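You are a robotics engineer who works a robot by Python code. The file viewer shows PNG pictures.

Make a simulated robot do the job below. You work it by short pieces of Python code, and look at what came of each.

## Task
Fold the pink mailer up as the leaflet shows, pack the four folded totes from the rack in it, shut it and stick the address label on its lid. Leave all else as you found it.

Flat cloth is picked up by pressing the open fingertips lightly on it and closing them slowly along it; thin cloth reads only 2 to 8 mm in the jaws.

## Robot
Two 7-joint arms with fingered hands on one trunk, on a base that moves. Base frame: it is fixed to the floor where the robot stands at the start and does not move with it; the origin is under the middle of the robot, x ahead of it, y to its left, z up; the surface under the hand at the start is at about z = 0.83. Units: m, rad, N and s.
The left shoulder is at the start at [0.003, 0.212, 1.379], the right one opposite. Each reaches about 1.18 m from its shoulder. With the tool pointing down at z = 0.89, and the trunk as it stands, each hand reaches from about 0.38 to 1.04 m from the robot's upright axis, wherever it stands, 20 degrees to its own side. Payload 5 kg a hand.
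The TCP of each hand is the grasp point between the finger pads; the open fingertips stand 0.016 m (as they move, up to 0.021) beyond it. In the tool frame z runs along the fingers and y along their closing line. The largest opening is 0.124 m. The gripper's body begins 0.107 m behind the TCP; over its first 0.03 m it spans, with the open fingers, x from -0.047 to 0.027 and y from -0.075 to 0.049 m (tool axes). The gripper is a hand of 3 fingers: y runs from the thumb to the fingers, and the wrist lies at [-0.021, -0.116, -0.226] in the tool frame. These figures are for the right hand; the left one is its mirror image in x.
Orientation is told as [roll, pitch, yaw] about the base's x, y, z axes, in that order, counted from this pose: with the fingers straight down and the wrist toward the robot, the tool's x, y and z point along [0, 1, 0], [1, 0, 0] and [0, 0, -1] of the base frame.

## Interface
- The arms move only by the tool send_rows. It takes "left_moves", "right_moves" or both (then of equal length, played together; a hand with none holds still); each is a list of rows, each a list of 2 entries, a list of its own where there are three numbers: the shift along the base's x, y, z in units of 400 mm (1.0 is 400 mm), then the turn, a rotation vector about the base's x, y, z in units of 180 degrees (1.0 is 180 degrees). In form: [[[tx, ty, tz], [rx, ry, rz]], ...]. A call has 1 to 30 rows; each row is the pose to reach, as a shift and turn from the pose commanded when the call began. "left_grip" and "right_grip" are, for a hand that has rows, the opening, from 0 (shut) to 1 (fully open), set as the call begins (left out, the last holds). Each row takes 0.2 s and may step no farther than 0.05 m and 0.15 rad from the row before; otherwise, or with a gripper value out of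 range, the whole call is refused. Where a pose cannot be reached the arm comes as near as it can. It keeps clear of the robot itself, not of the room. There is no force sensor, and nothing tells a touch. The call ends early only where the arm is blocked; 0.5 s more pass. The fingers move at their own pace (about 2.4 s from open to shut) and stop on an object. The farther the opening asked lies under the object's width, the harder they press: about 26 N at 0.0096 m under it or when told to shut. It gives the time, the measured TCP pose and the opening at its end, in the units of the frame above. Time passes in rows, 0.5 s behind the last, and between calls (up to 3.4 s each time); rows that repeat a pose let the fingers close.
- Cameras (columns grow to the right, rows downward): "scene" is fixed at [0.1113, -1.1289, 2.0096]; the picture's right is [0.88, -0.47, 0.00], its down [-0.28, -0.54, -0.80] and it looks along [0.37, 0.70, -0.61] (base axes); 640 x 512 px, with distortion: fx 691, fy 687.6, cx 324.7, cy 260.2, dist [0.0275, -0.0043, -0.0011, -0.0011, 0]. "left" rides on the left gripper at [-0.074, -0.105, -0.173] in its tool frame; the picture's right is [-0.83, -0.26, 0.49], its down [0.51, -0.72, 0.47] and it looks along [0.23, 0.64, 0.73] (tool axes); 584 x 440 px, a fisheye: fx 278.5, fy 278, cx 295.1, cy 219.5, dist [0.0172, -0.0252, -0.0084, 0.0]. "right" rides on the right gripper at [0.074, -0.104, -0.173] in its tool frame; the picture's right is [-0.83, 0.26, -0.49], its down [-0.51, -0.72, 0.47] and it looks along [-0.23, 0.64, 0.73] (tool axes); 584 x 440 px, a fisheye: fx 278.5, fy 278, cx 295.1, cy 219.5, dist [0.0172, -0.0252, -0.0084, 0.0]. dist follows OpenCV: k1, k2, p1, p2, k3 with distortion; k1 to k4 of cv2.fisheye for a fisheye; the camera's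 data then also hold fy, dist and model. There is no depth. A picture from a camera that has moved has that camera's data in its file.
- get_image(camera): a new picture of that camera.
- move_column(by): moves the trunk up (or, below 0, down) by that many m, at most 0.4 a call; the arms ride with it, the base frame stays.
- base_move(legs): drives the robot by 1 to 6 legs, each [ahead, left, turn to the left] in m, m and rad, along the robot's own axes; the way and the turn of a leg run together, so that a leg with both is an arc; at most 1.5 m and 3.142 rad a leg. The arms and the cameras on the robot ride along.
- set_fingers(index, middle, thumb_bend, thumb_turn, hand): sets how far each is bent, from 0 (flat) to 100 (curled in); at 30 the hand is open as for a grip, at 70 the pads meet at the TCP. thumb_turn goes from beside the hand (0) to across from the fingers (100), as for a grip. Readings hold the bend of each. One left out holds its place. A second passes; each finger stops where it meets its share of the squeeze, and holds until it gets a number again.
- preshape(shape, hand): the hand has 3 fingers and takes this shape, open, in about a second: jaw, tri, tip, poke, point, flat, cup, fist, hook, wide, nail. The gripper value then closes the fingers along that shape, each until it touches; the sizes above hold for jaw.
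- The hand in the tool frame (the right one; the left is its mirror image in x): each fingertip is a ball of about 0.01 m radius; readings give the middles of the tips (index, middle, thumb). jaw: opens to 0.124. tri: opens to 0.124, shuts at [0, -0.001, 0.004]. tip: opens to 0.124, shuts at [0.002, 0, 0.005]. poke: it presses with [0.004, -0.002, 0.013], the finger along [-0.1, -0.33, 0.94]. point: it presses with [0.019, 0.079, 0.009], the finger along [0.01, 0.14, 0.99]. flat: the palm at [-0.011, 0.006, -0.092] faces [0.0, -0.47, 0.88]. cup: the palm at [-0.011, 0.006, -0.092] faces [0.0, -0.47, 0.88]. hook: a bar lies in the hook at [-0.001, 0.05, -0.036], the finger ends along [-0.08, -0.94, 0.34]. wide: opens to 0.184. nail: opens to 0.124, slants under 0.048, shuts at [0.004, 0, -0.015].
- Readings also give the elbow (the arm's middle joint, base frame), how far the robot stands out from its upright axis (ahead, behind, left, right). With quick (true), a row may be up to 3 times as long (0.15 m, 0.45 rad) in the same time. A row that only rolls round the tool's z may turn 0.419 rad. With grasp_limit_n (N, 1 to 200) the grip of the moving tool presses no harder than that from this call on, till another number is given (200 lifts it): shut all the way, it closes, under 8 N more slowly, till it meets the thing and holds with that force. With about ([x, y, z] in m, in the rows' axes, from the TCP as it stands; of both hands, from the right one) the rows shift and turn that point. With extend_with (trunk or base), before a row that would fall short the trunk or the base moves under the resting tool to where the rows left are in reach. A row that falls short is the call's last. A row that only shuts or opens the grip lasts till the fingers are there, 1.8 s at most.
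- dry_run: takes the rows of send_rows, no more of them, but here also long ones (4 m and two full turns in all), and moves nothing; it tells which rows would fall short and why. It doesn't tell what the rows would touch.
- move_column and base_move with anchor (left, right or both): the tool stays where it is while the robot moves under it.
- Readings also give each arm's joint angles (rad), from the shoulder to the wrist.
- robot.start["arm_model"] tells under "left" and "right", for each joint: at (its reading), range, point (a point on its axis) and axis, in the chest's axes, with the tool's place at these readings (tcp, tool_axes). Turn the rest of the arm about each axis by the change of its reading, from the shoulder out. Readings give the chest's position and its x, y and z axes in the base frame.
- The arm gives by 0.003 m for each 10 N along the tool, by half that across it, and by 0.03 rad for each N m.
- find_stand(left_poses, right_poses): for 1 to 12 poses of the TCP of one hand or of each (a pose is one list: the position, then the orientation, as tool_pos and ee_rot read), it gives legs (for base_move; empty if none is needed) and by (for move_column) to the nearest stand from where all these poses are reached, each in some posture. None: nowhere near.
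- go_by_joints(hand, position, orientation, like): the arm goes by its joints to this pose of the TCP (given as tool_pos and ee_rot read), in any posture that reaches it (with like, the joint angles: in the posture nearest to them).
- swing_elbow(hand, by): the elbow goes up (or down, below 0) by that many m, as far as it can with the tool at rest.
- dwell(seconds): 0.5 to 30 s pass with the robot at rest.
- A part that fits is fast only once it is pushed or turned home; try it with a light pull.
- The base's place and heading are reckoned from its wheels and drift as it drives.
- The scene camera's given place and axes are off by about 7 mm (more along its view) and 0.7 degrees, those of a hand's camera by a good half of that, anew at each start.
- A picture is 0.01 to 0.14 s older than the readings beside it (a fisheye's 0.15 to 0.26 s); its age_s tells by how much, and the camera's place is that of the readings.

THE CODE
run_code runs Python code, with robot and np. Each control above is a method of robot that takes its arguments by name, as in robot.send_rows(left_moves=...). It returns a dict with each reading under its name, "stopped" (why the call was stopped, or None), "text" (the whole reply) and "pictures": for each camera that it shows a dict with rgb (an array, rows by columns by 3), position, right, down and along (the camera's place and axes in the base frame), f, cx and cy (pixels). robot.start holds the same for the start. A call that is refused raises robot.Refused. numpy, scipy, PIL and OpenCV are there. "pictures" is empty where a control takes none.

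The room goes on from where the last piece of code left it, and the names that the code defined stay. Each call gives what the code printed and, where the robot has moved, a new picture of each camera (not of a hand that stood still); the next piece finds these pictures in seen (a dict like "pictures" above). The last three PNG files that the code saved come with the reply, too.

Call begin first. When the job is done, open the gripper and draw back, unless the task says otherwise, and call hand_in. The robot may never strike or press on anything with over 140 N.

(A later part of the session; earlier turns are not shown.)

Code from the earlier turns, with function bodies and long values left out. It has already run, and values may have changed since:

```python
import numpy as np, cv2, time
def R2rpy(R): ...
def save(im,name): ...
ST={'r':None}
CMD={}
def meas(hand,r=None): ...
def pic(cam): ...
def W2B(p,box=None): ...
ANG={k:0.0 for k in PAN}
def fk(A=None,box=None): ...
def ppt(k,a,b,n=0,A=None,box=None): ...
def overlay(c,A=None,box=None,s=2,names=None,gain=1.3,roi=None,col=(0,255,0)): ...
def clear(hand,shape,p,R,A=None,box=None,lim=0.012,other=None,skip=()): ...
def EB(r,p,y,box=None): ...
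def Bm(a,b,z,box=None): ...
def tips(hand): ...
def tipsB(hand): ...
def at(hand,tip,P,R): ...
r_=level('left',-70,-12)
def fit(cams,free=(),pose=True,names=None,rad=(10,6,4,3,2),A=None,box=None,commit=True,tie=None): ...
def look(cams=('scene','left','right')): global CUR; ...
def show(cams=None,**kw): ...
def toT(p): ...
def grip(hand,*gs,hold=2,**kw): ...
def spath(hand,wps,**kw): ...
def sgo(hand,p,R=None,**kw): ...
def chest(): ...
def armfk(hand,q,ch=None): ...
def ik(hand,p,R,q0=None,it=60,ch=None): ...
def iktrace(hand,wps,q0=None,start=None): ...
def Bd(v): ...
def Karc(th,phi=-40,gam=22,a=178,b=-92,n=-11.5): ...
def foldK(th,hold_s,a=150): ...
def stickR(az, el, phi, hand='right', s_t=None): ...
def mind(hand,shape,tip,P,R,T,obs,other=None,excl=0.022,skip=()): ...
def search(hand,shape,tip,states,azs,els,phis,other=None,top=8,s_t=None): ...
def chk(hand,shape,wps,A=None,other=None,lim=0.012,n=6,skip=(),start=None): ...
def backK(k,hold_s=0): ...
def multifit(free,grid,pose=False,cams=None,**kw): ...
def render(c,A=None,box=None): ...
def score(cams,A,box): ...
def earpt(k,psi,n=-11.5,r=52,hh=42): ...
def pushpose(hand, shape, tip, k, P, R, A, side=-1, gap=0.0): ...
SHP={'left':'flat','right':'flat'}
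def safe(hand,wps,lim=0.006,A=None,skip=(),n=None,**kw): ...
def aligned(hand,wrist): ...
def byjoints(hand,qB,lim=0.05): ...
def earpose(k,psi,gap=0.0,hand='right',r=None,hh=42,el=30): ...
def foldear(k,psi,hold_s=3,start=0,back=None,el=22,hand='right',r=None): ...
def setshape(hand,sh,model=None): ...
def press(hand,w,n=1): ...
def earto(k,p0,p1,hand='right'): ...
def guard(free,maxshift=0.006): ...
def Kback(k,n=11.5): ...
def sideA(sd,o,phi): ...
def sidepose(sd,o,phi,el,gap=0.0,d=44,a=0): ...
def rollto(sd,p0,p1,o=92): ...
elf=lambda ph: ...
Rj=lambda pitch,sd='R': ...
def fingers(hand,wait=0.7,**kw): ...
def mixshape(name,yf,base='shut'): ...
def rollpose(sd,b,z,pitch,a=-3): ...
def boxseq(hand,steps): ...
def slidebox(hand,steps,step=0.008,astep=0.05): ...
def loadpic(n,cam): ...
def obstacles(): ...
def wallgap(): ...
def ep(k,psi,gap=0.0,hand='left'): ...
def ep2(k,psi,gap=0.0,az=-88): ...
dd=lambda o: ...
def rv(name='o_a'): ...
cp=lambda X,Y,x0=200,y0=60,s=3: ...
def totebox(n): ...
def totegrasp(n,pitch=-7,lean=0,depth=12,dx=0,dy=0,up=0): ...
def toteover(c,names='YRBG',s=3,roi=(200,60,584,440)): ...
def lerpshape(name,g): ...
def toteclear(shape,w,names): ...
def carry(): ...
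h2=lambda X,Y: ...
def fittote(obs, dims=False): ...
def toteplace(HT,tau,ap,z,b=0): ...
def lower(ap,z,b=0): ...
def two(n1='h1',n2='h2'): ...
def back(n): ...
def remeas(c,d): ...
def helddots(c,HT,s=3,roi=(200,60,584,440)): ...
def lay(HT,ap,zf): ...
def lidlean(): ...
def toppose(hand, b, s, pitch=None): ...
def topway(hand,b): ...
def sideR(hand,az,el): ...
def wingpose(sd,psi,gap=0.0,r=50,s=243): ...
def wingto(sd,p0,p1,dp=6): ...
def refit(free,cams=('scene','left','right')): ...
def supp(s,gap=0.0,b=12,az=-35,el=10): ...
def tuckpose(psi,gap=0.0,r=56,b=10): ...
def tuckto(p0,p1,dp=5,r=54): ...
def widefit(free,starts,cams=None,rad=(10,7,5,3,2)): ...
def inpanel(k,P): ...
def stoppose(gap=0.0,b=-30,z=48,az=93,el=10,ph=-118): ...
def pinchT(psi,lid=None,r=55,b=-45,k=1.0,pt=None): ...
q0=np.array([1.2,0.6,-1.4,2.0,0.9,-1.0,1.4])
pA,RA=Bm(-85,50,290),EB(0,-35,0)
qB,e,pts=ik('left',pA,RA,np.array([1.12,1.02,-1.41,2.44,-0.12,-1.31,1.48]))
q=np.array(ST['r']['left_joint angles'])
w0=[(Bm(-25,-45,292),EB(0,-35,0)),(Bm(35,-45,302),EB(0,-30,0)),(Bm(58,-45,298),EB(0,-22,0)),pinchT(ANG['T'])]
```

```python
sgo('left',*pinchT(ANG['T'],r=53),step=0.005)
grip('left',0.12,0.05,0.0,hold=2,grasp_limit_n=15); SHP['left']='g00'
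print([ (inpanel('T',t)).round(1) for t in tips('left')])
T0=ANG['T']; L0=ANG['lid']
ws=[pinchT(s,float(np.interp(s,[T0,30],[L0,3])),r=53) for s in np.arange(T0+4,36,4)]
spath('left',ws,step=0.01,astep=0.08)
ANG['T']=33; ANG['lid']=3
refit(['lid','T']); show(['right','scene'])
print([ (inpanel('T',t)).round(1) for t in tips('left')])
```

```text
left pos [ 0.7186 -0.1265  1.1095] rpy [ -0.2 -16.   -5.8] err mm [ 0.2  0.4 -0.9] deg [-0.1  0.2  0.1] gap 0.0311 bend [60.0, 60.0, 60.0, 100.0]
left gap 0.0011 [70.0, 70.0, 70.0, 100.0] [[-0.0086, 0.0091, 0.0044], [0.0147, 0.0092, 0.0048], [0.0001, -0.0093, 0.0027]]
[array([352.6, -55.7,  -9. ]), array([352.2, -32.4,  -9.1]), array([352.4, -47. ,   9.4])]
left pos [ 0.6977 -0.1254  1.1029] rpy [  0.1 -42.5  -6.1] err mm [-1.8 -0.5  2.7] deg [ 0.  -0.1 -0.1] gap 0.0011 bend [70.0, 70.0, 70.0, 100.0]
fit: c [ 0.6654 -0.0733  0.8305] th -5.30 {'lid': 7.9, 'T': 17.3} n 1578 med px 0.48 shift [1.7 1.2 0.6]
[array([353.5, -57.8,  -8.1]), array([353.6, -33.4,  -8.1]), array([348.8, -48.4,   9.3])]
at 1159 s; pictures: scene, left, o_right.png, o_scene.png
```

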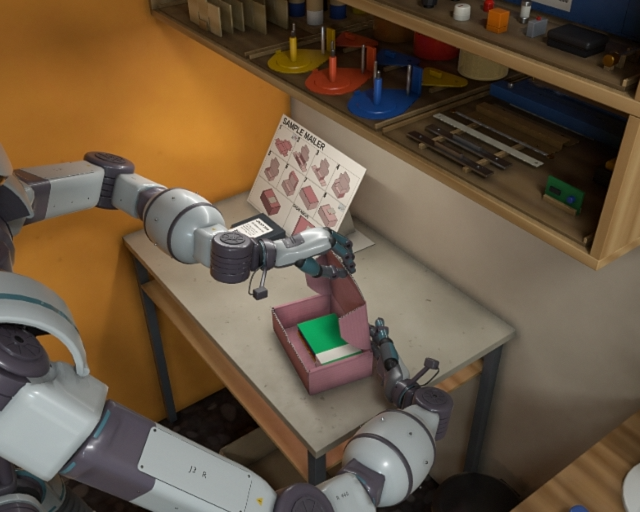

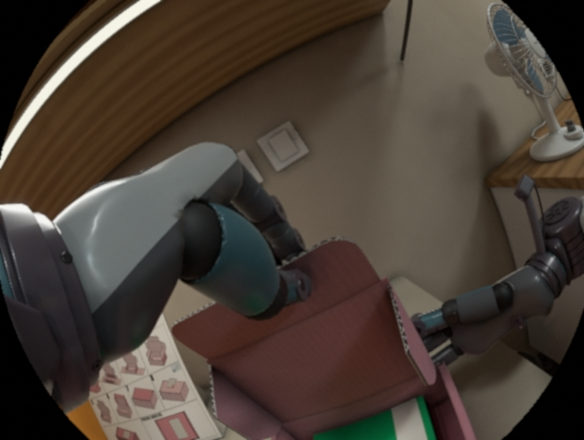

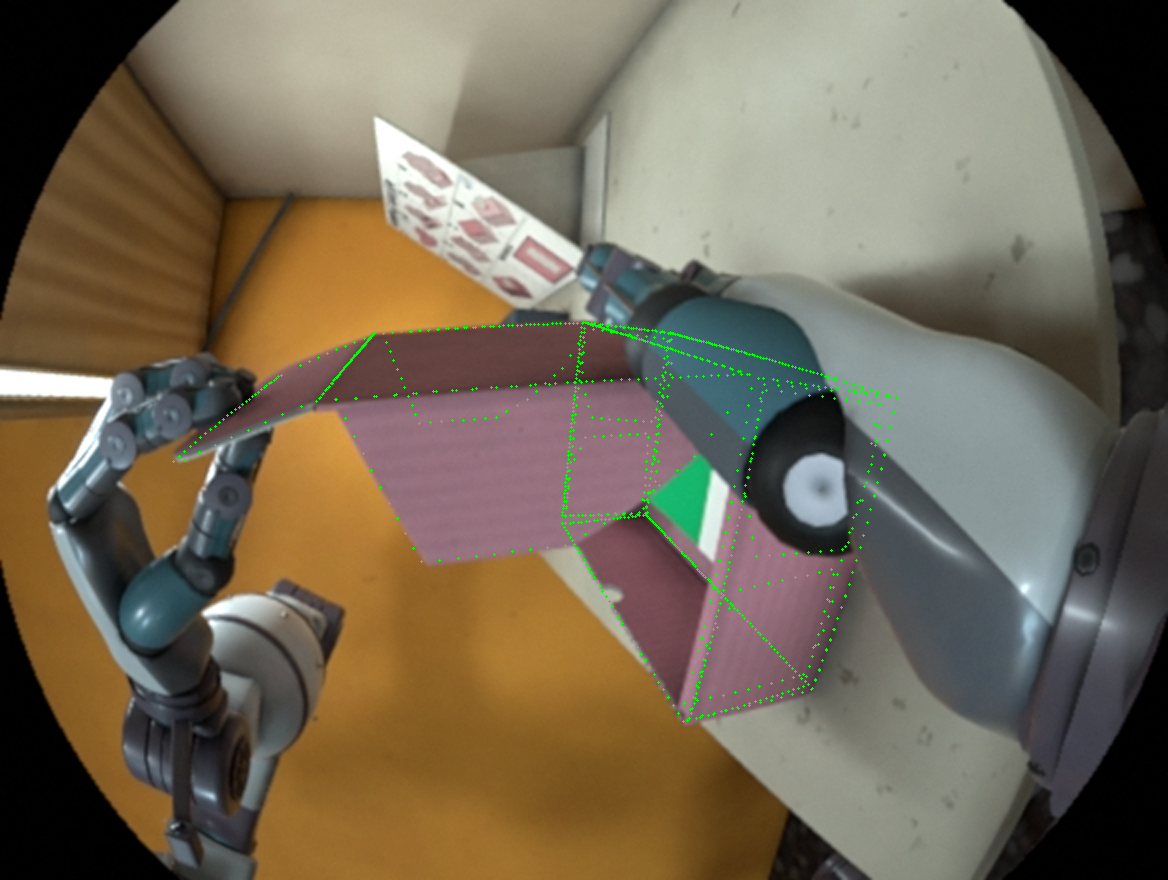

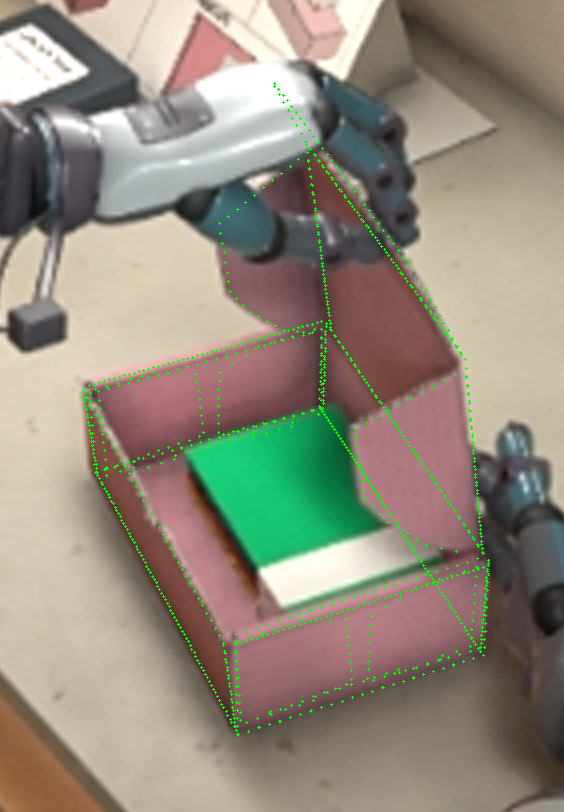

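```python
ws=[pinchT(s,3,r=53,k=0.92) for s in np.arange(39,56,4)]
spath('left',ws,step=0.01,astep=0.08)
ANG['T']=45; ANG['lid']=6
widefit(['lid','T'],[{'T':t,'lid':l} for t,l in ((30,9),(42,6),(52,4))]) if False else refit(['lid','T'])
show(['right'])
print([ (inpanel('T',t)).round(1) for t in tips('left')])
```

```text
left pos [ 0.6864 -0.1232  1.0913] rpy [  0.1 -58.3  -5.7] err mm [-2.  -1.1  5.3] deg [-0.  -0.4 -0.4] gap 0.0016 bend [70.0, 69.0, 71.0, 100.0]
fit: c [ 0.6662 -0.0739  0.8305] th -5.50 {'lid': 7.3, 'T': 39.3} n 1500 med px 0.50 shift [ 0.8 -0.5 -0.2]
[array([351.2, -56. , -10.2]), array([351.7, -32. , -10.6]), array([350.1, -46.9,   8.3])]
at 1160 s; pictures: scene, left, o_right.png
```

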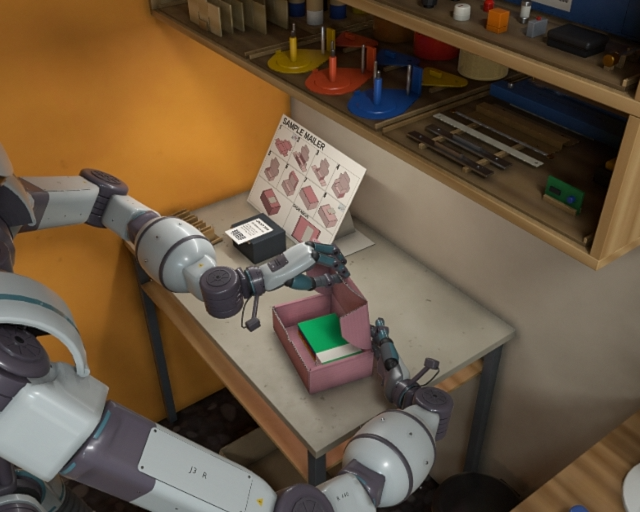

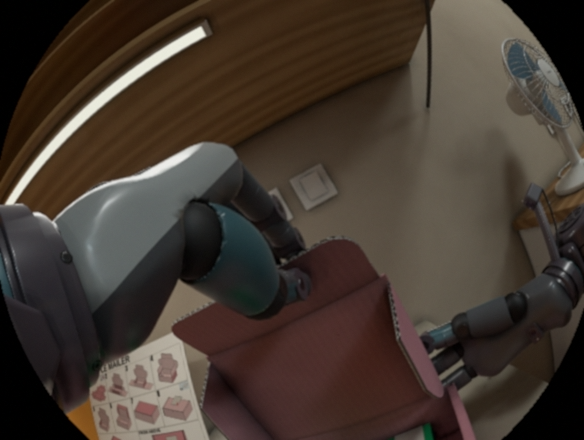

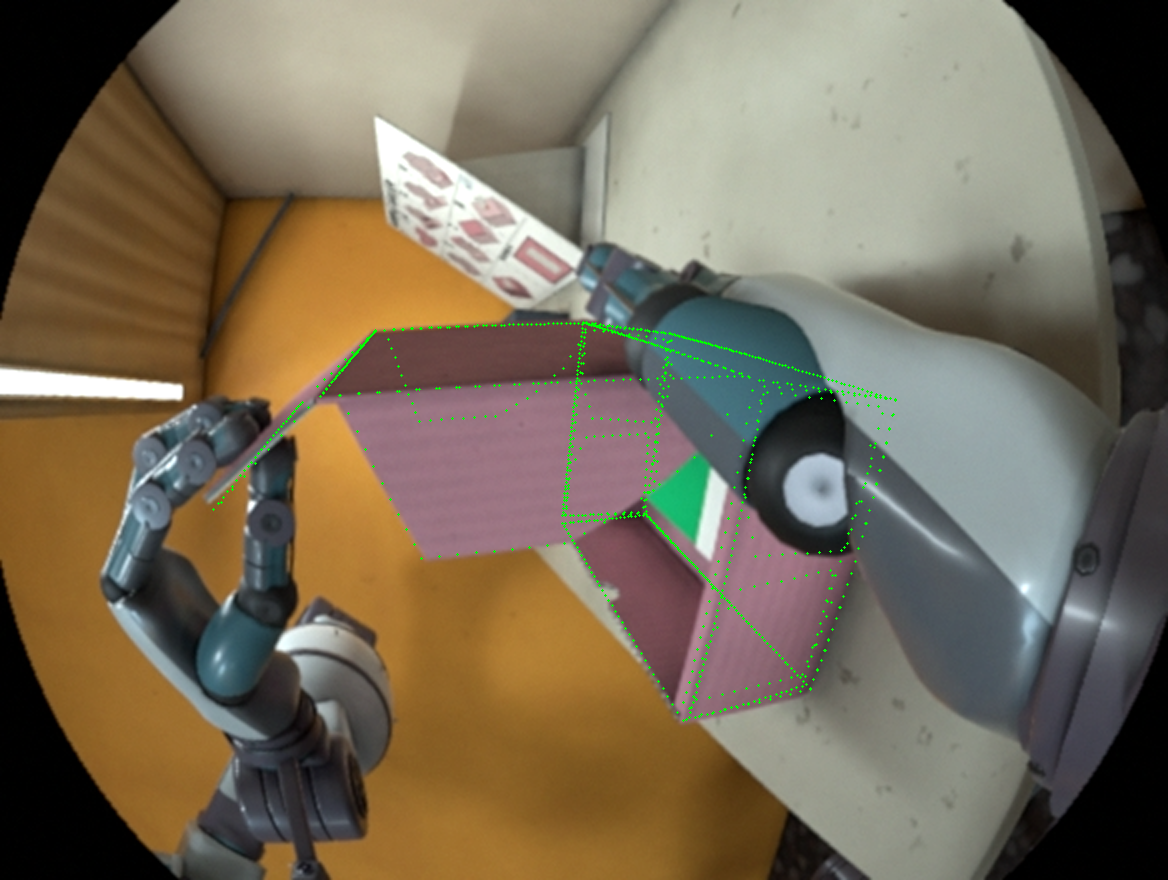

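```python
ws=[pinchT(s,3,r=52,pt=float(np.interp(s,[55,80],[-58,-72]))) for s in np.arange(60,81,4)]
chk('left','g00',ws,A={'T':75},lim=0.02,skip=('T',))
spath('left',ws,step=0.01,astep=0.08)
ANG['T']=68; ANG['lid']=6
refit(['lid','T'])
show(['right'])
print([ (inpanel('T',t)).round(1) for t in tips('left')])
```

```text
chk left {}
left pos [ 0.6784 -0.1231  1.0681] rpy [ -0.6 -72.5  -4.9] err mm [-2.9 -1.1  4.6] deg [-0.2 -0.5  0. ] gap 0.0 bend [70.0, 70.0, 70.0, 100.0]
fit: c [ 0.6662 -0.0739  0.8305] th -5.52 {'lid': 3.3, 'T': 72.6} n 1477 med px 0.50 shift [-0. -0. -0.]
[array([353.7, -56.8,  -6.3]), array([353.1, -31.9,  -5.8]), array([355.9, -48.9,  11.3])]
at 1162 s; pictures: scene, left, o_right.png
```

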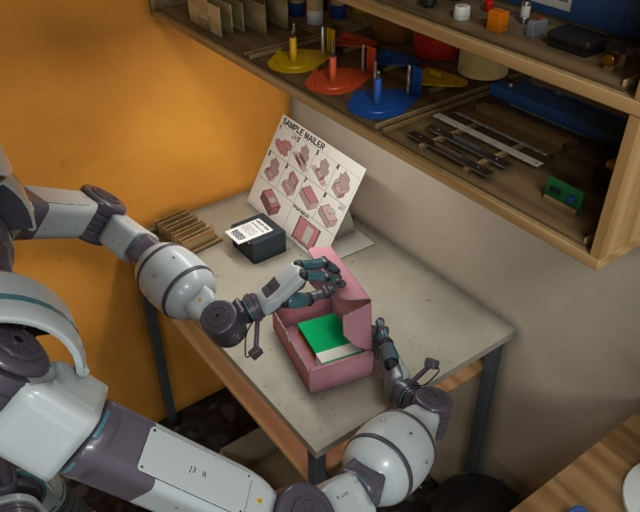

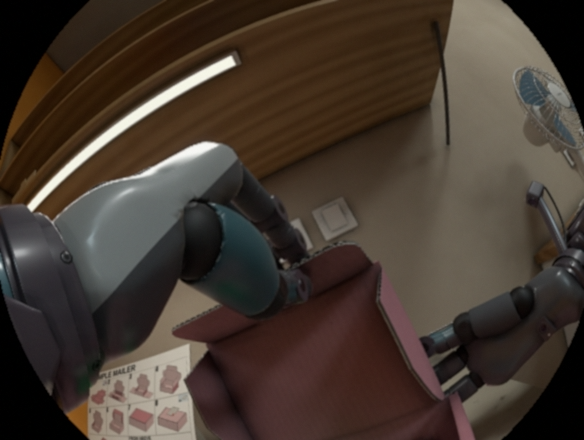

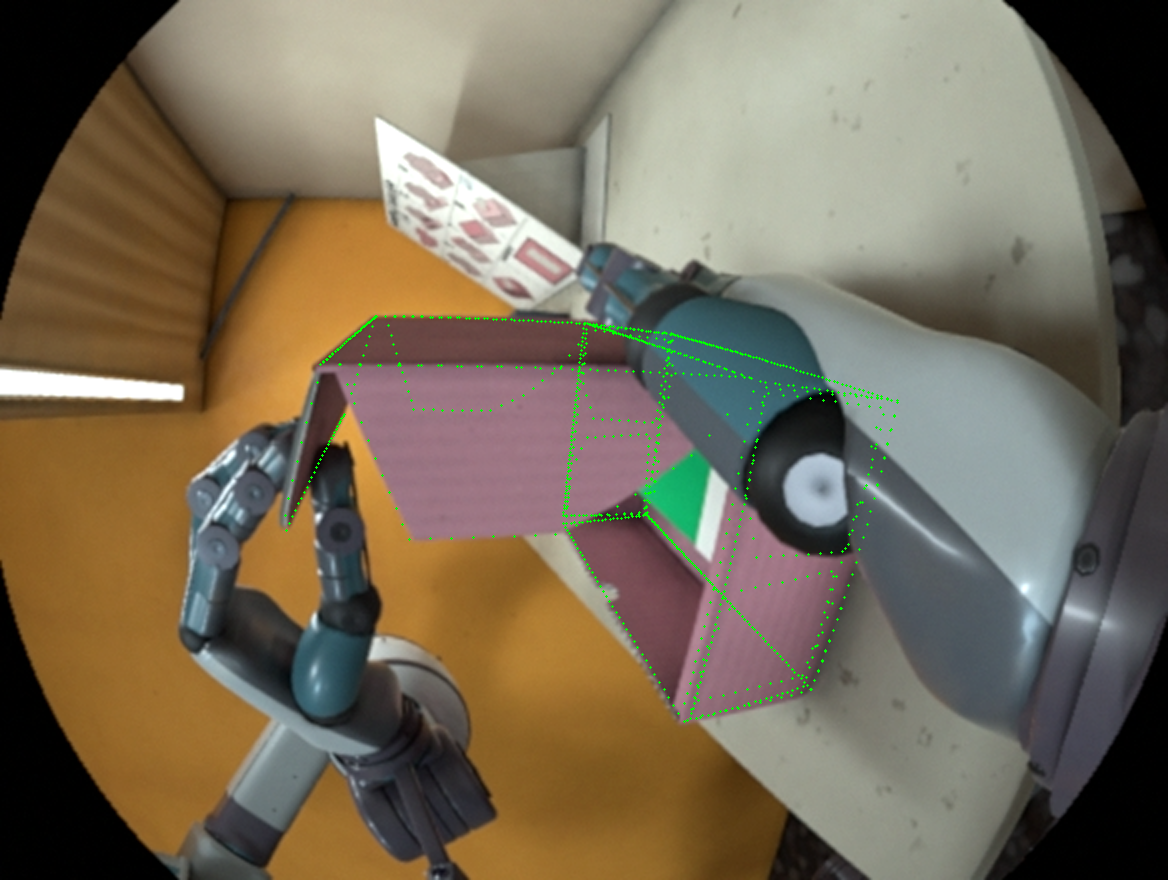

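```python
pf=lambda s: float(np.interp(s,[55,80,106],[-58,-72,-87]))
up=[pinchT(s,3,r=53,pt=pf(s)) for s in (85,90,95,100,105)]
chk('left','g00',up,A={'T':100},lim=0.02,skip=('T',))
spath('left',up,step=0.01,astep=0.09)
cT=pic('right')
spath('left',[pinchT(s,4,r=53,pt=pf(s)) for s in (95,85,76,70)],step=0.012,astep=0.12)
a_,b_=fit([cT],['lid','T'],pose=False,A={'T':99,'lid':3},commit=False,rad=(14,10,6,4,3))
save(overlay(cT,A=a_),'peak')
ANG['T']=70; ANG['lid']=4
refit(['lid','T'])
show(['right'])
```

```text
chk left {}
left pos [ 0.6791 -0.1225  1.0431] rpy [ -2.7 -86.9  -2.8] err mm [-2.5 -0.4  3.4] deg [-0.2 -0.4  0. ] gap 0.0 bend [70.0, 70.0, 70.0, 100.0]
left pos [ 0.6815 -0.1219  1.0724] rpy [  0.5 -66.4  -5.7] err mm [1.8 0.  0.3] deg [ 0.2 -0.   0.2] gap 0.0 bend [70.0, 70.0, 70.0, 100.0]
fit: c [ 0.6662 -0.0739  0.8305] th -5.52 {'lid': 1.4, 'T': 99.5} n 499 med px 1.08 shift []
fit: c [ 0.6655 -0.0727  0.8305] th -5.27 {'lid': 3.1, 'T': 69.4} n 1550 med px 0.49 shift [-0.6  1.2  0.2]
at 1165 s; pictures: scene, left, peak.png, o_right.png
```

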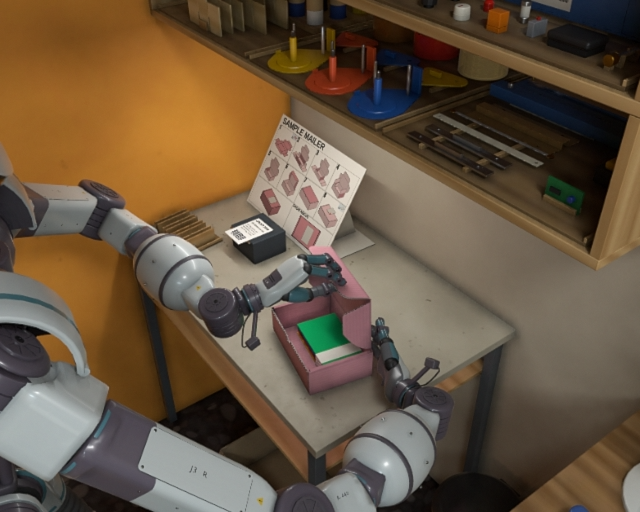

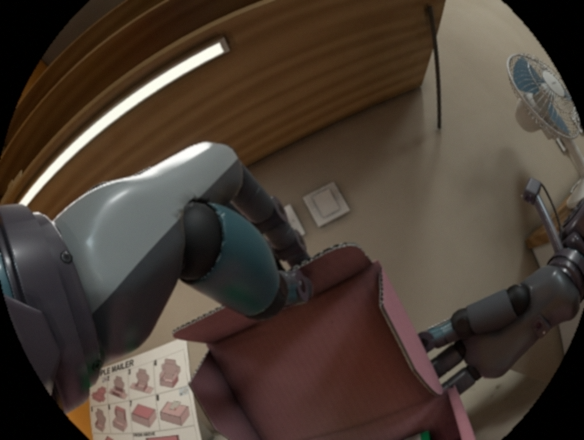

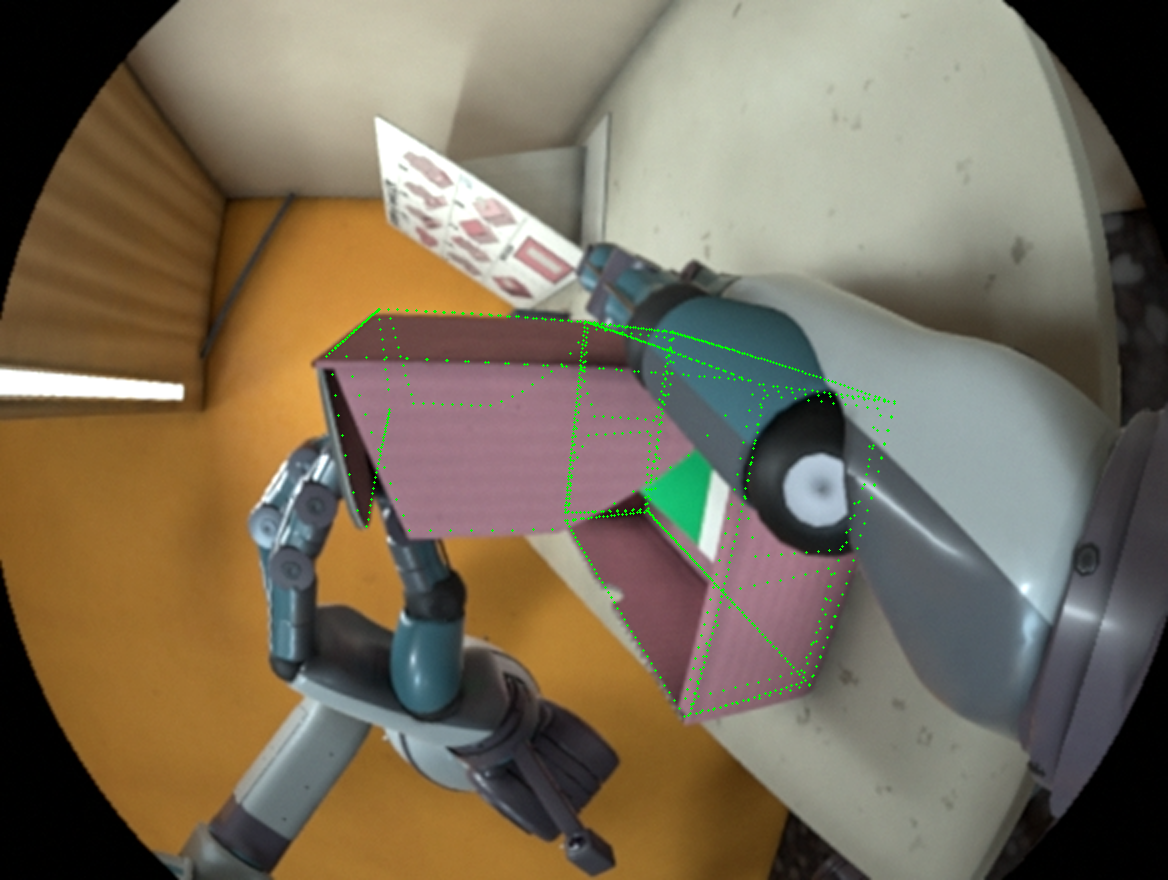

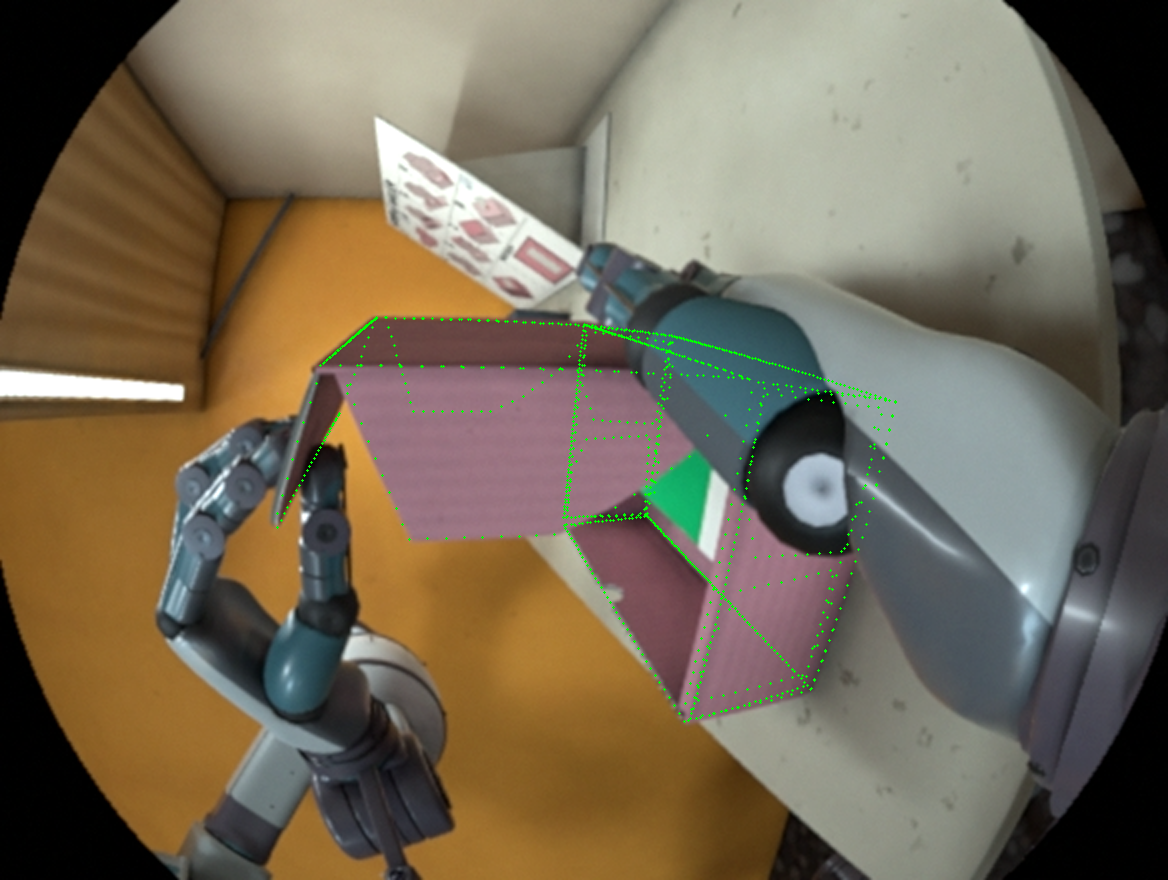

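```python
grip('left',0.15,0.35,grasp_limit_n=200); SHP['left']='g30'
p,R=CMD['left']
spath('left',[(p-R[:,2]*0.03+[0,0,0.003],R),(p-R[:,2]*0.07+[0,0,0.005],R)],step=0.015)
ANG['T']=63
refit(['lid','T','wL','wR','F'])
show(['right','left'])
```

```text
left gap 0.0417 [56.0, 56.0, 58.0, 100.0] [[-0.009, 0.0307, 0.005], [0.0146, 0.0307, 0.0051], [0.0009, -0.0317, 0.0036]]
left pos [ 0.6163 -0.1164  1.1043] rpy [  0.5 -66.4  -5.6] err mm [ 0.4 -0.7 -0.8] deg [ 0.2 -0.   0.3] gap 0.0414 bend [56.0, 56.0, 58.0, 100.0]
fit: c [ 0.6642 -0.072   0.8305] th -5.72 {'lid': 3.3, 'T': 64.4, 'wL': 96.9, 'wR': 97.6, 'F': 85.7} n 1607 med px 0.48 shift [-1.3  0.7 -0.5]
at 1169 s; pictures: scene, left, o_right.png, o_left.png
```

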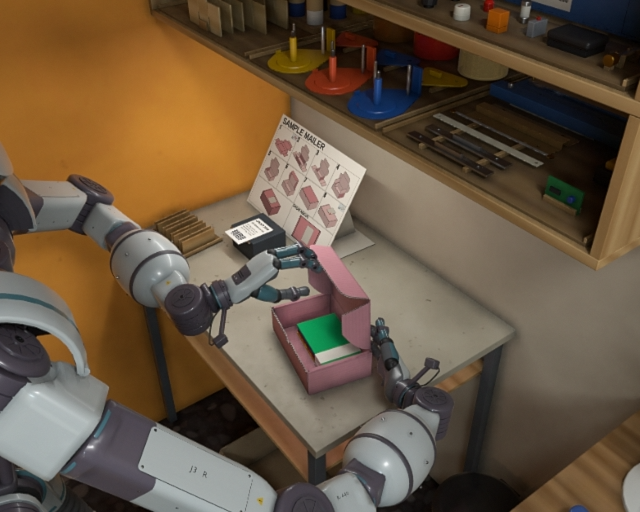

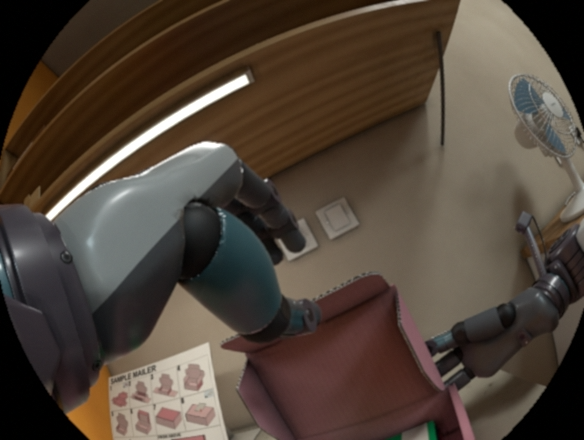

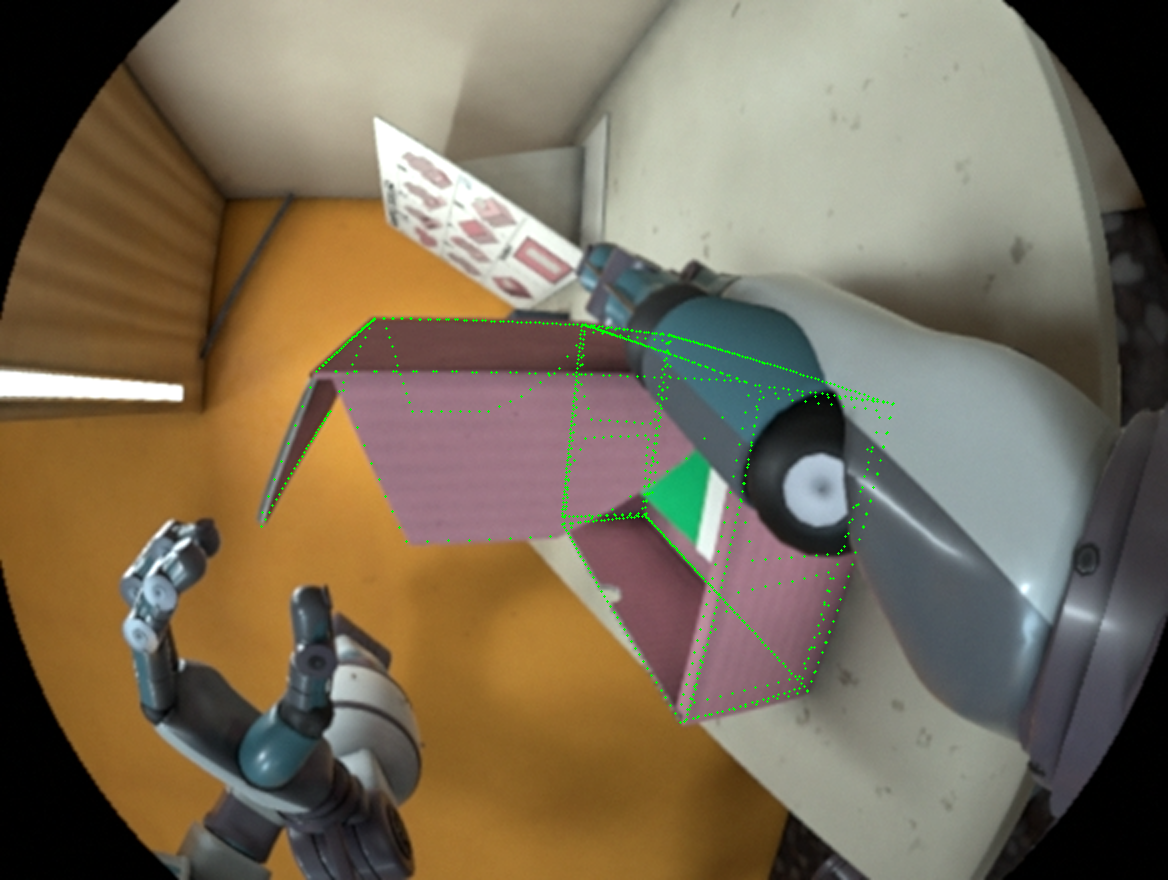

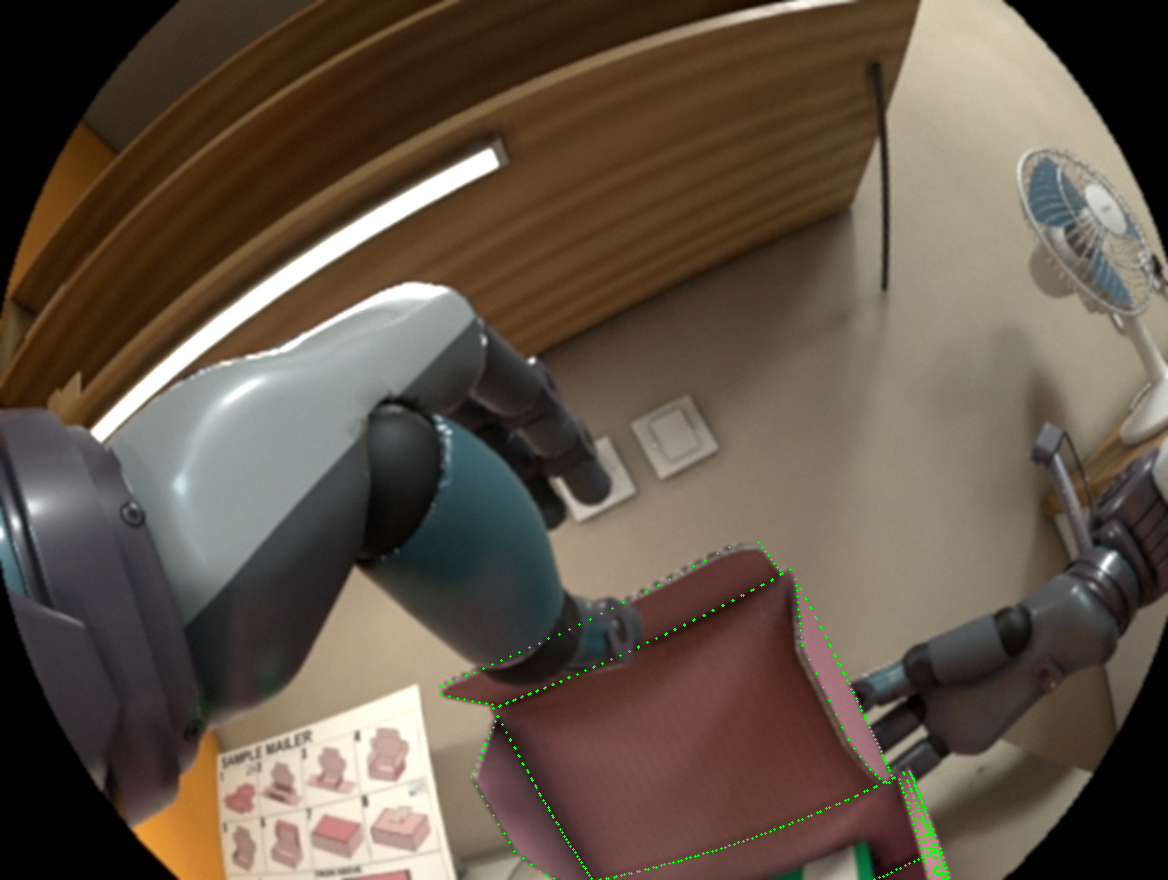

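```python
grip('left',0.40); lerpshape('g40',0.40); SHP['left']='g40'
FTIP=np.array(ST['r']['left_fingertips'])*1000
TH40=FTIP[2]*[-1,1,1]; FI40=FTIP[:2].mean(0)
def LA(lam,psi): return {'lid':lam+90-ANG['K'],'T':psi}
def former(lam,psi,r,gap=0.0,b=-45,pmax=0.0,fn=11.0,pt=None):
    A=LA(lam,psi); P=ppt('T',299.5+r,b,-10.5-gap,A); Rl,tl=fk(A)['lid']
    if pt is None:
        for pt in np.arange(pmax,-70,-0.5):
            p,R=at('left',TH40,P,EB(0,pt,0))
            if ((p+R@FI40/1000-tl)@Rl)[2]*1000<=-fn: break
    return at('left',TH40,P,EB(0,pt,0))
pathLP=[(2,64),(10,73),(20,78),(35,83),(50,86),(55,95),(60,106),(64,106),(70,104)]
r=55; prev=None
for lam,psi in pathLP:
    for _ in range(3):
        p,R=former(lam,psi,r if prev is None else r_); rel_=lam+psi+np.degrees(R2rpy(R))[1] if False else None
        break_=True; pt=np.degrees(R2rpy(R))[1]; rel_=lam+psi+pt
        if prev is None: prev=rel_
        r_=55-np.radians(rel_-prev)*10
    print(lam,psi,'r %.1f'%r_,'pitch %.1f'%pt,(W2B(p)*1000).round(0),clear('left','g40',p,R,A=LA(lam,psi),lim=0.012,other=('flat',*meas('right'))),'tip',(W2B(ppt('T',367,0,0,LA(lam,psi)))*1000).round(0))
w=[(Bm(-40,-45,300),EB(0,-45,0)),(Bm(20,-45,305),EB(0,-22,0)),former(1.6,ANG['T'],55,gap=25,pt=-3),former(1.6,ANG['T'],55,gap=6)]
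iktrace('left',w)
safe('left',w,lim=0.003)
refit(['lid','T']); show(['right'])
print([ (inpanel('T',t)).round(1) for t in tips('left')])
```

```text
left gap 0.0485 [54.0, 54.0, 54.0, 100.0] [[-0.0099, 0.0332, 0.0053], [0.0152, 0.0344, 0.0048], [-0.0001, -0.0349, 0.0039]]
2 64 r 55.0 pitch 0.0 [ 62. -45. 260.] {'T': (-0.9, 'thumb')} tip [ 12.  -0. 251.]
10 73 r 52.0 pitch 0.0 [ 37. -45. 242.] {'T': (-0.6, 'thumb')} tip [-14.  -0. 230.]
20 78 r 49.4 pitch 0.0 [ 12. -45. 222.] {'lid': (8.1, 'index'), 'T': (-0.4, 'thumb')} tip [-40.  -0. 205.]
35 83 r 45.9 pitch 0.0 [-18. -45. 188.] {'lid': (1.1, 'index'), 'T': (-0.1, 'thumb')} tip [-67.   0. 165.]
50 86 r 45.5 pitch -15.5 [-43. -45. 158.] {'lid': (1.3, 'index'), 'T': (-0.0, 'thumb')} tip [-83.   0. 122.]
55 95 r 43.9 pitch -20.5 [-44. -45. 143.] {'lid': (1.2, 'middle'), 'T': (0.1, 'thumb')} tip [-78.   0. 101.]
60 106 r 41.6 pitch -23.0 [-41. -45. 128.] {'lid': (1.2, 'index'), 'T': (0.3, 'thumb')} tip [-68.   0.  83.]
64 106 r 41.6 pitch -27.0 [-44. -45. 120.] {'lid': (1.3, 'index'), 'T': (0.3, 'thumb')} tip [-68.  -0.  73.]
70 104 r 42.0 pitch -33.5 [-50. -45. 107.] {'F': (0.1, 'thumb'), 'lid': (1.2, 'index'), 'T': (0.2, 'thumb')} tip [-69.   0.  58.]
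  q [ 1.03  0.89 -1.33  2.4  -0.33 -1.35  1.44] err 0.000 margin 0.12 elbow [0.29 0.37 1.18] wrist [ 0.38 -0.07  1.21]
  q [ 1.24  0.81 -1.24  2.21  0.35 -1.38  1.24] err 0.000 margin 0.16 elbow [0.35 0.34 1.23] wrist [ 0.49 -0.08  1.3 ]
  q [ 1.35  0.69 -1.23  1.9   0.75 -1.41  1.04] err 0.000 margin 0.45 elbow [0.4  0.29 1.26] wrist [ 0.61 -0.09  1.33]
  q [ 1.33  0.69 -1.23  1.89  0.78 -1.41  1.03] err 0.000 margin 0.59 elbow [0.4  0.29 1.25] wrist [ 0.61 -0.09  1.32]
left pos [ 0.7251 -0.1232  1.0946] rpy [ 0.1  0.1 -5.8] err mm [-0.1 -0.  -1. ] deg [ 0.1  0.1 -0.1] gap 0.049 bend [54.0, 54.0, 54.0, 100.0]
fit: c [ 0.6644 -0.0725  0.8305] th -5.75 {'lid': 3.9, 'T': 65.3} n 1784 med px 0.40 shift [ 0.1 -0.6 -0. ]
[array([289. , -54.3, -42.2]), array([288.1, -29.2, -43.2]), array([352.4, -44.7, -17.6])]
at 1174 s; pictures: scene, left, o_right.png
```

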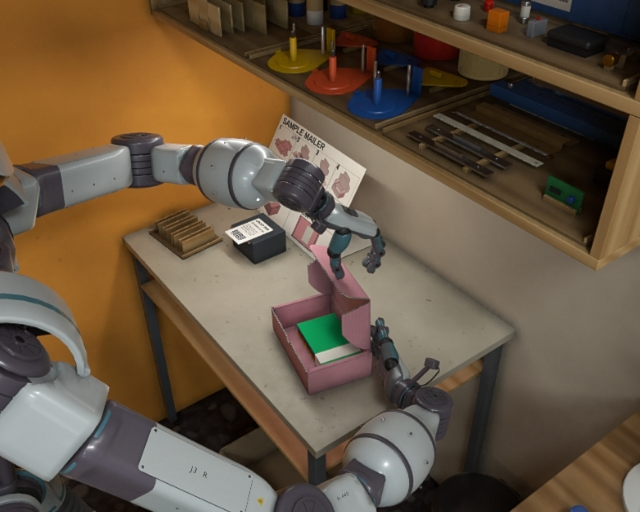

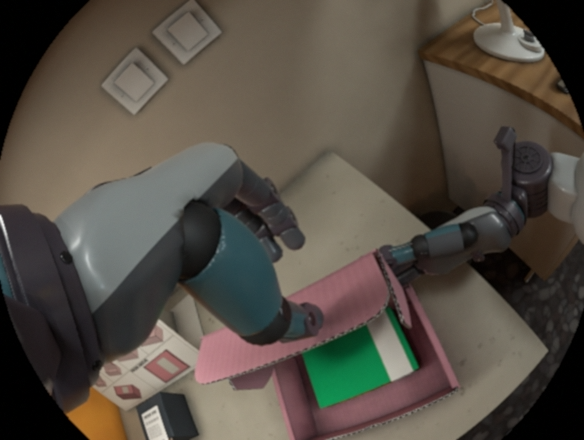

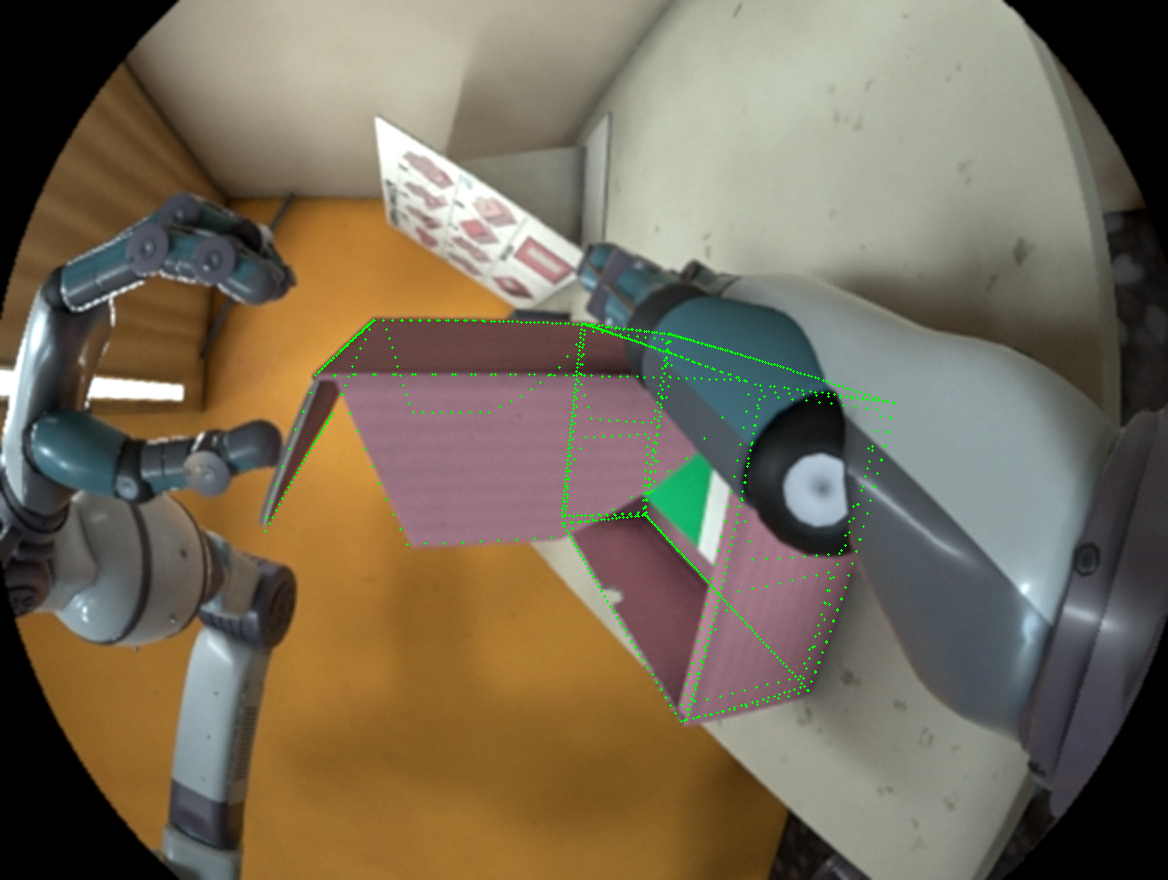

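```python
def state(lam,psi,pose=True):
    ANG.update(LA(lam,psi)); look(); fit(list(CUR.values()),['lid','T'],rad=(14,9,6,4,3,2),pose=pose)
    print('lam %.1f psi %.1f'%(ANG['lid']+ANG['K']-90,ANG['T']),'thumb in T',inpanel('T',tips('left')[2]).round(1),'fingers in lid',inpanel('lid',tips('left')[:2].mean(0)).round(1),'tuck tip',(W2B(ppt('T',367,0,0))*1000).round(1),'stop',tipsB('right')[1])
spath('left',[former(2,65,54.5),former(5,70,53.5),former(10,74,52),former(17,78,50),former(25,81,48.5)],step=0.008,astep=0.06)
state(24,79); show(['right'])
```

```text
left pos [ 0.6594 -0.1177  1.0429] rpy [ 0.1  0.1 -5.8] err mm [-1.1 -0.4  2. ] deg [ 0.1  0.1 -0.1] gap 0.0499 bend [54.0, 54.0, 54.0, 100.0]
fit: c [ 0.666  -0.0722  0.8305] th -5.94 {'lid': 27.8, 'T': 78.2} n 1661 med px 0.47 shift [ 1.6  0.4 -0.2]
lam 26.1 psi 78.2 thumb in T [348.2 -46.  -12.4] fingers in lid [289.9 -43.3 -16.7] tuck tip [-52.7  -0.  191.9] stop [ 88.7 -30.8  48.2]
at 1177 s; pictures: scene, left, o_right.png
```

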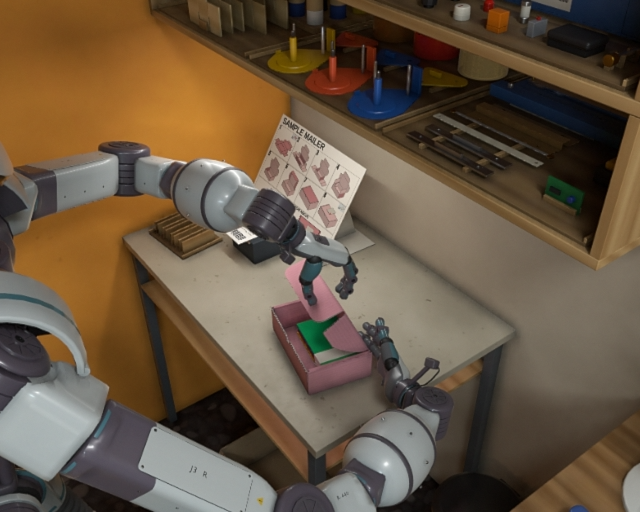

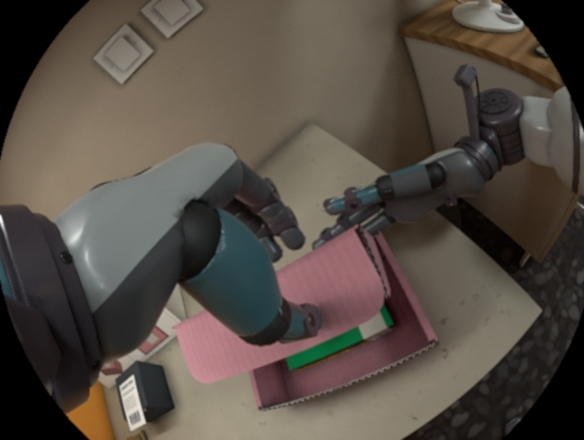

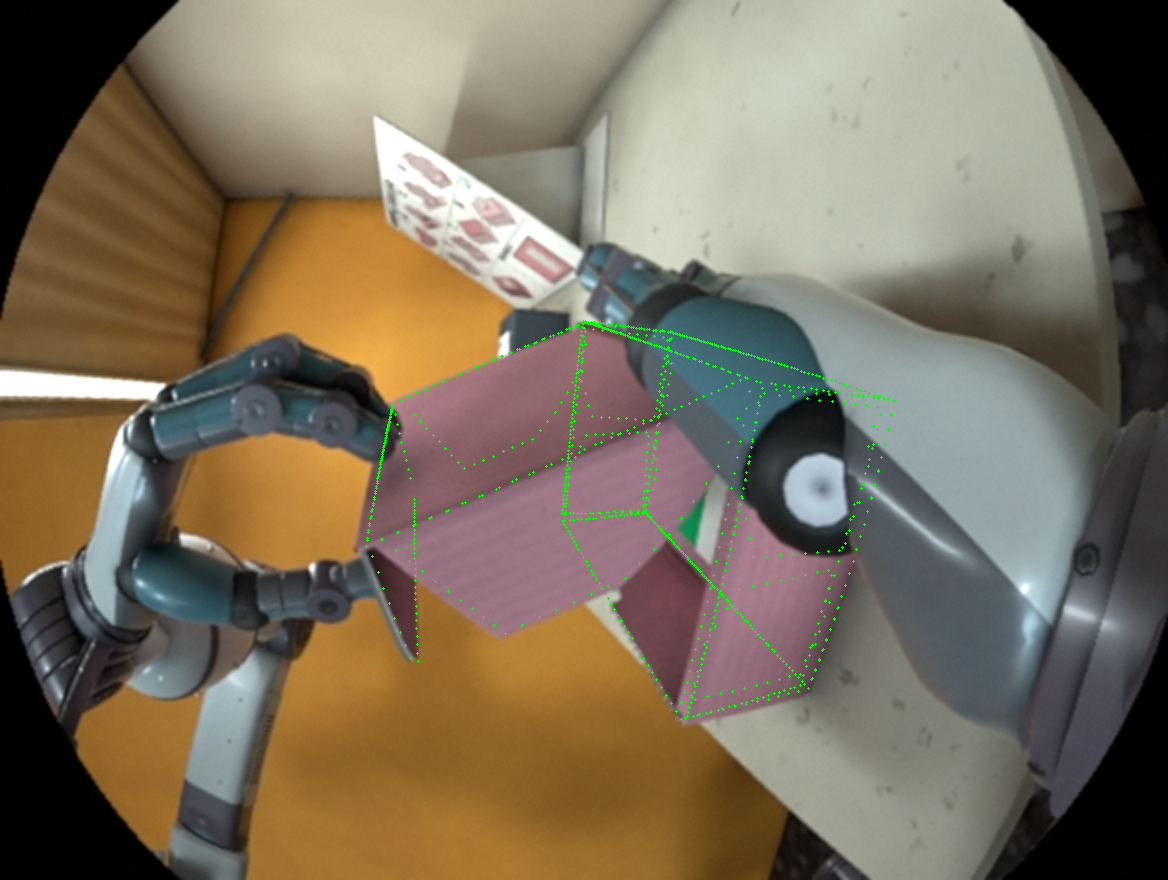

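```python
spath('left',[former(30,83,47.2),former(35,85,46),former(42,87,45.5),former(49,89,45.3)],step=0.008,astep=0.06)
state(50,85); show(['right','left','scene'])
```

```text
left pos [ 0.6197 -0.1127  0.99  ] rpy [ -0.2 -15.   -6. ] err mm [-1.9 -0.   1.1] deg [-0.2  0.1 -0.1] gap 0.0494 bend [54.0, 54.0, 54.0, 100.0]
fit: c [ 0.6647 -0.0729  0.8305] th -6.05 {'lid': 50.4, 'T': 87.2} n 1236 med px 0.47 shift [-1.3 -0.8 -0.1]
lam 48.8 psi 87.2 thumb in T [344.  -44.5 -11.4] fingers in lid [272.6 -41.6 -11.1] tuck tip [-81.1   0.  124.3] stop [ 89.8 -29.9  48.5]
at 1179 s; pictures: scene, left, o_right.png, o_left.png, o_scene.png
```

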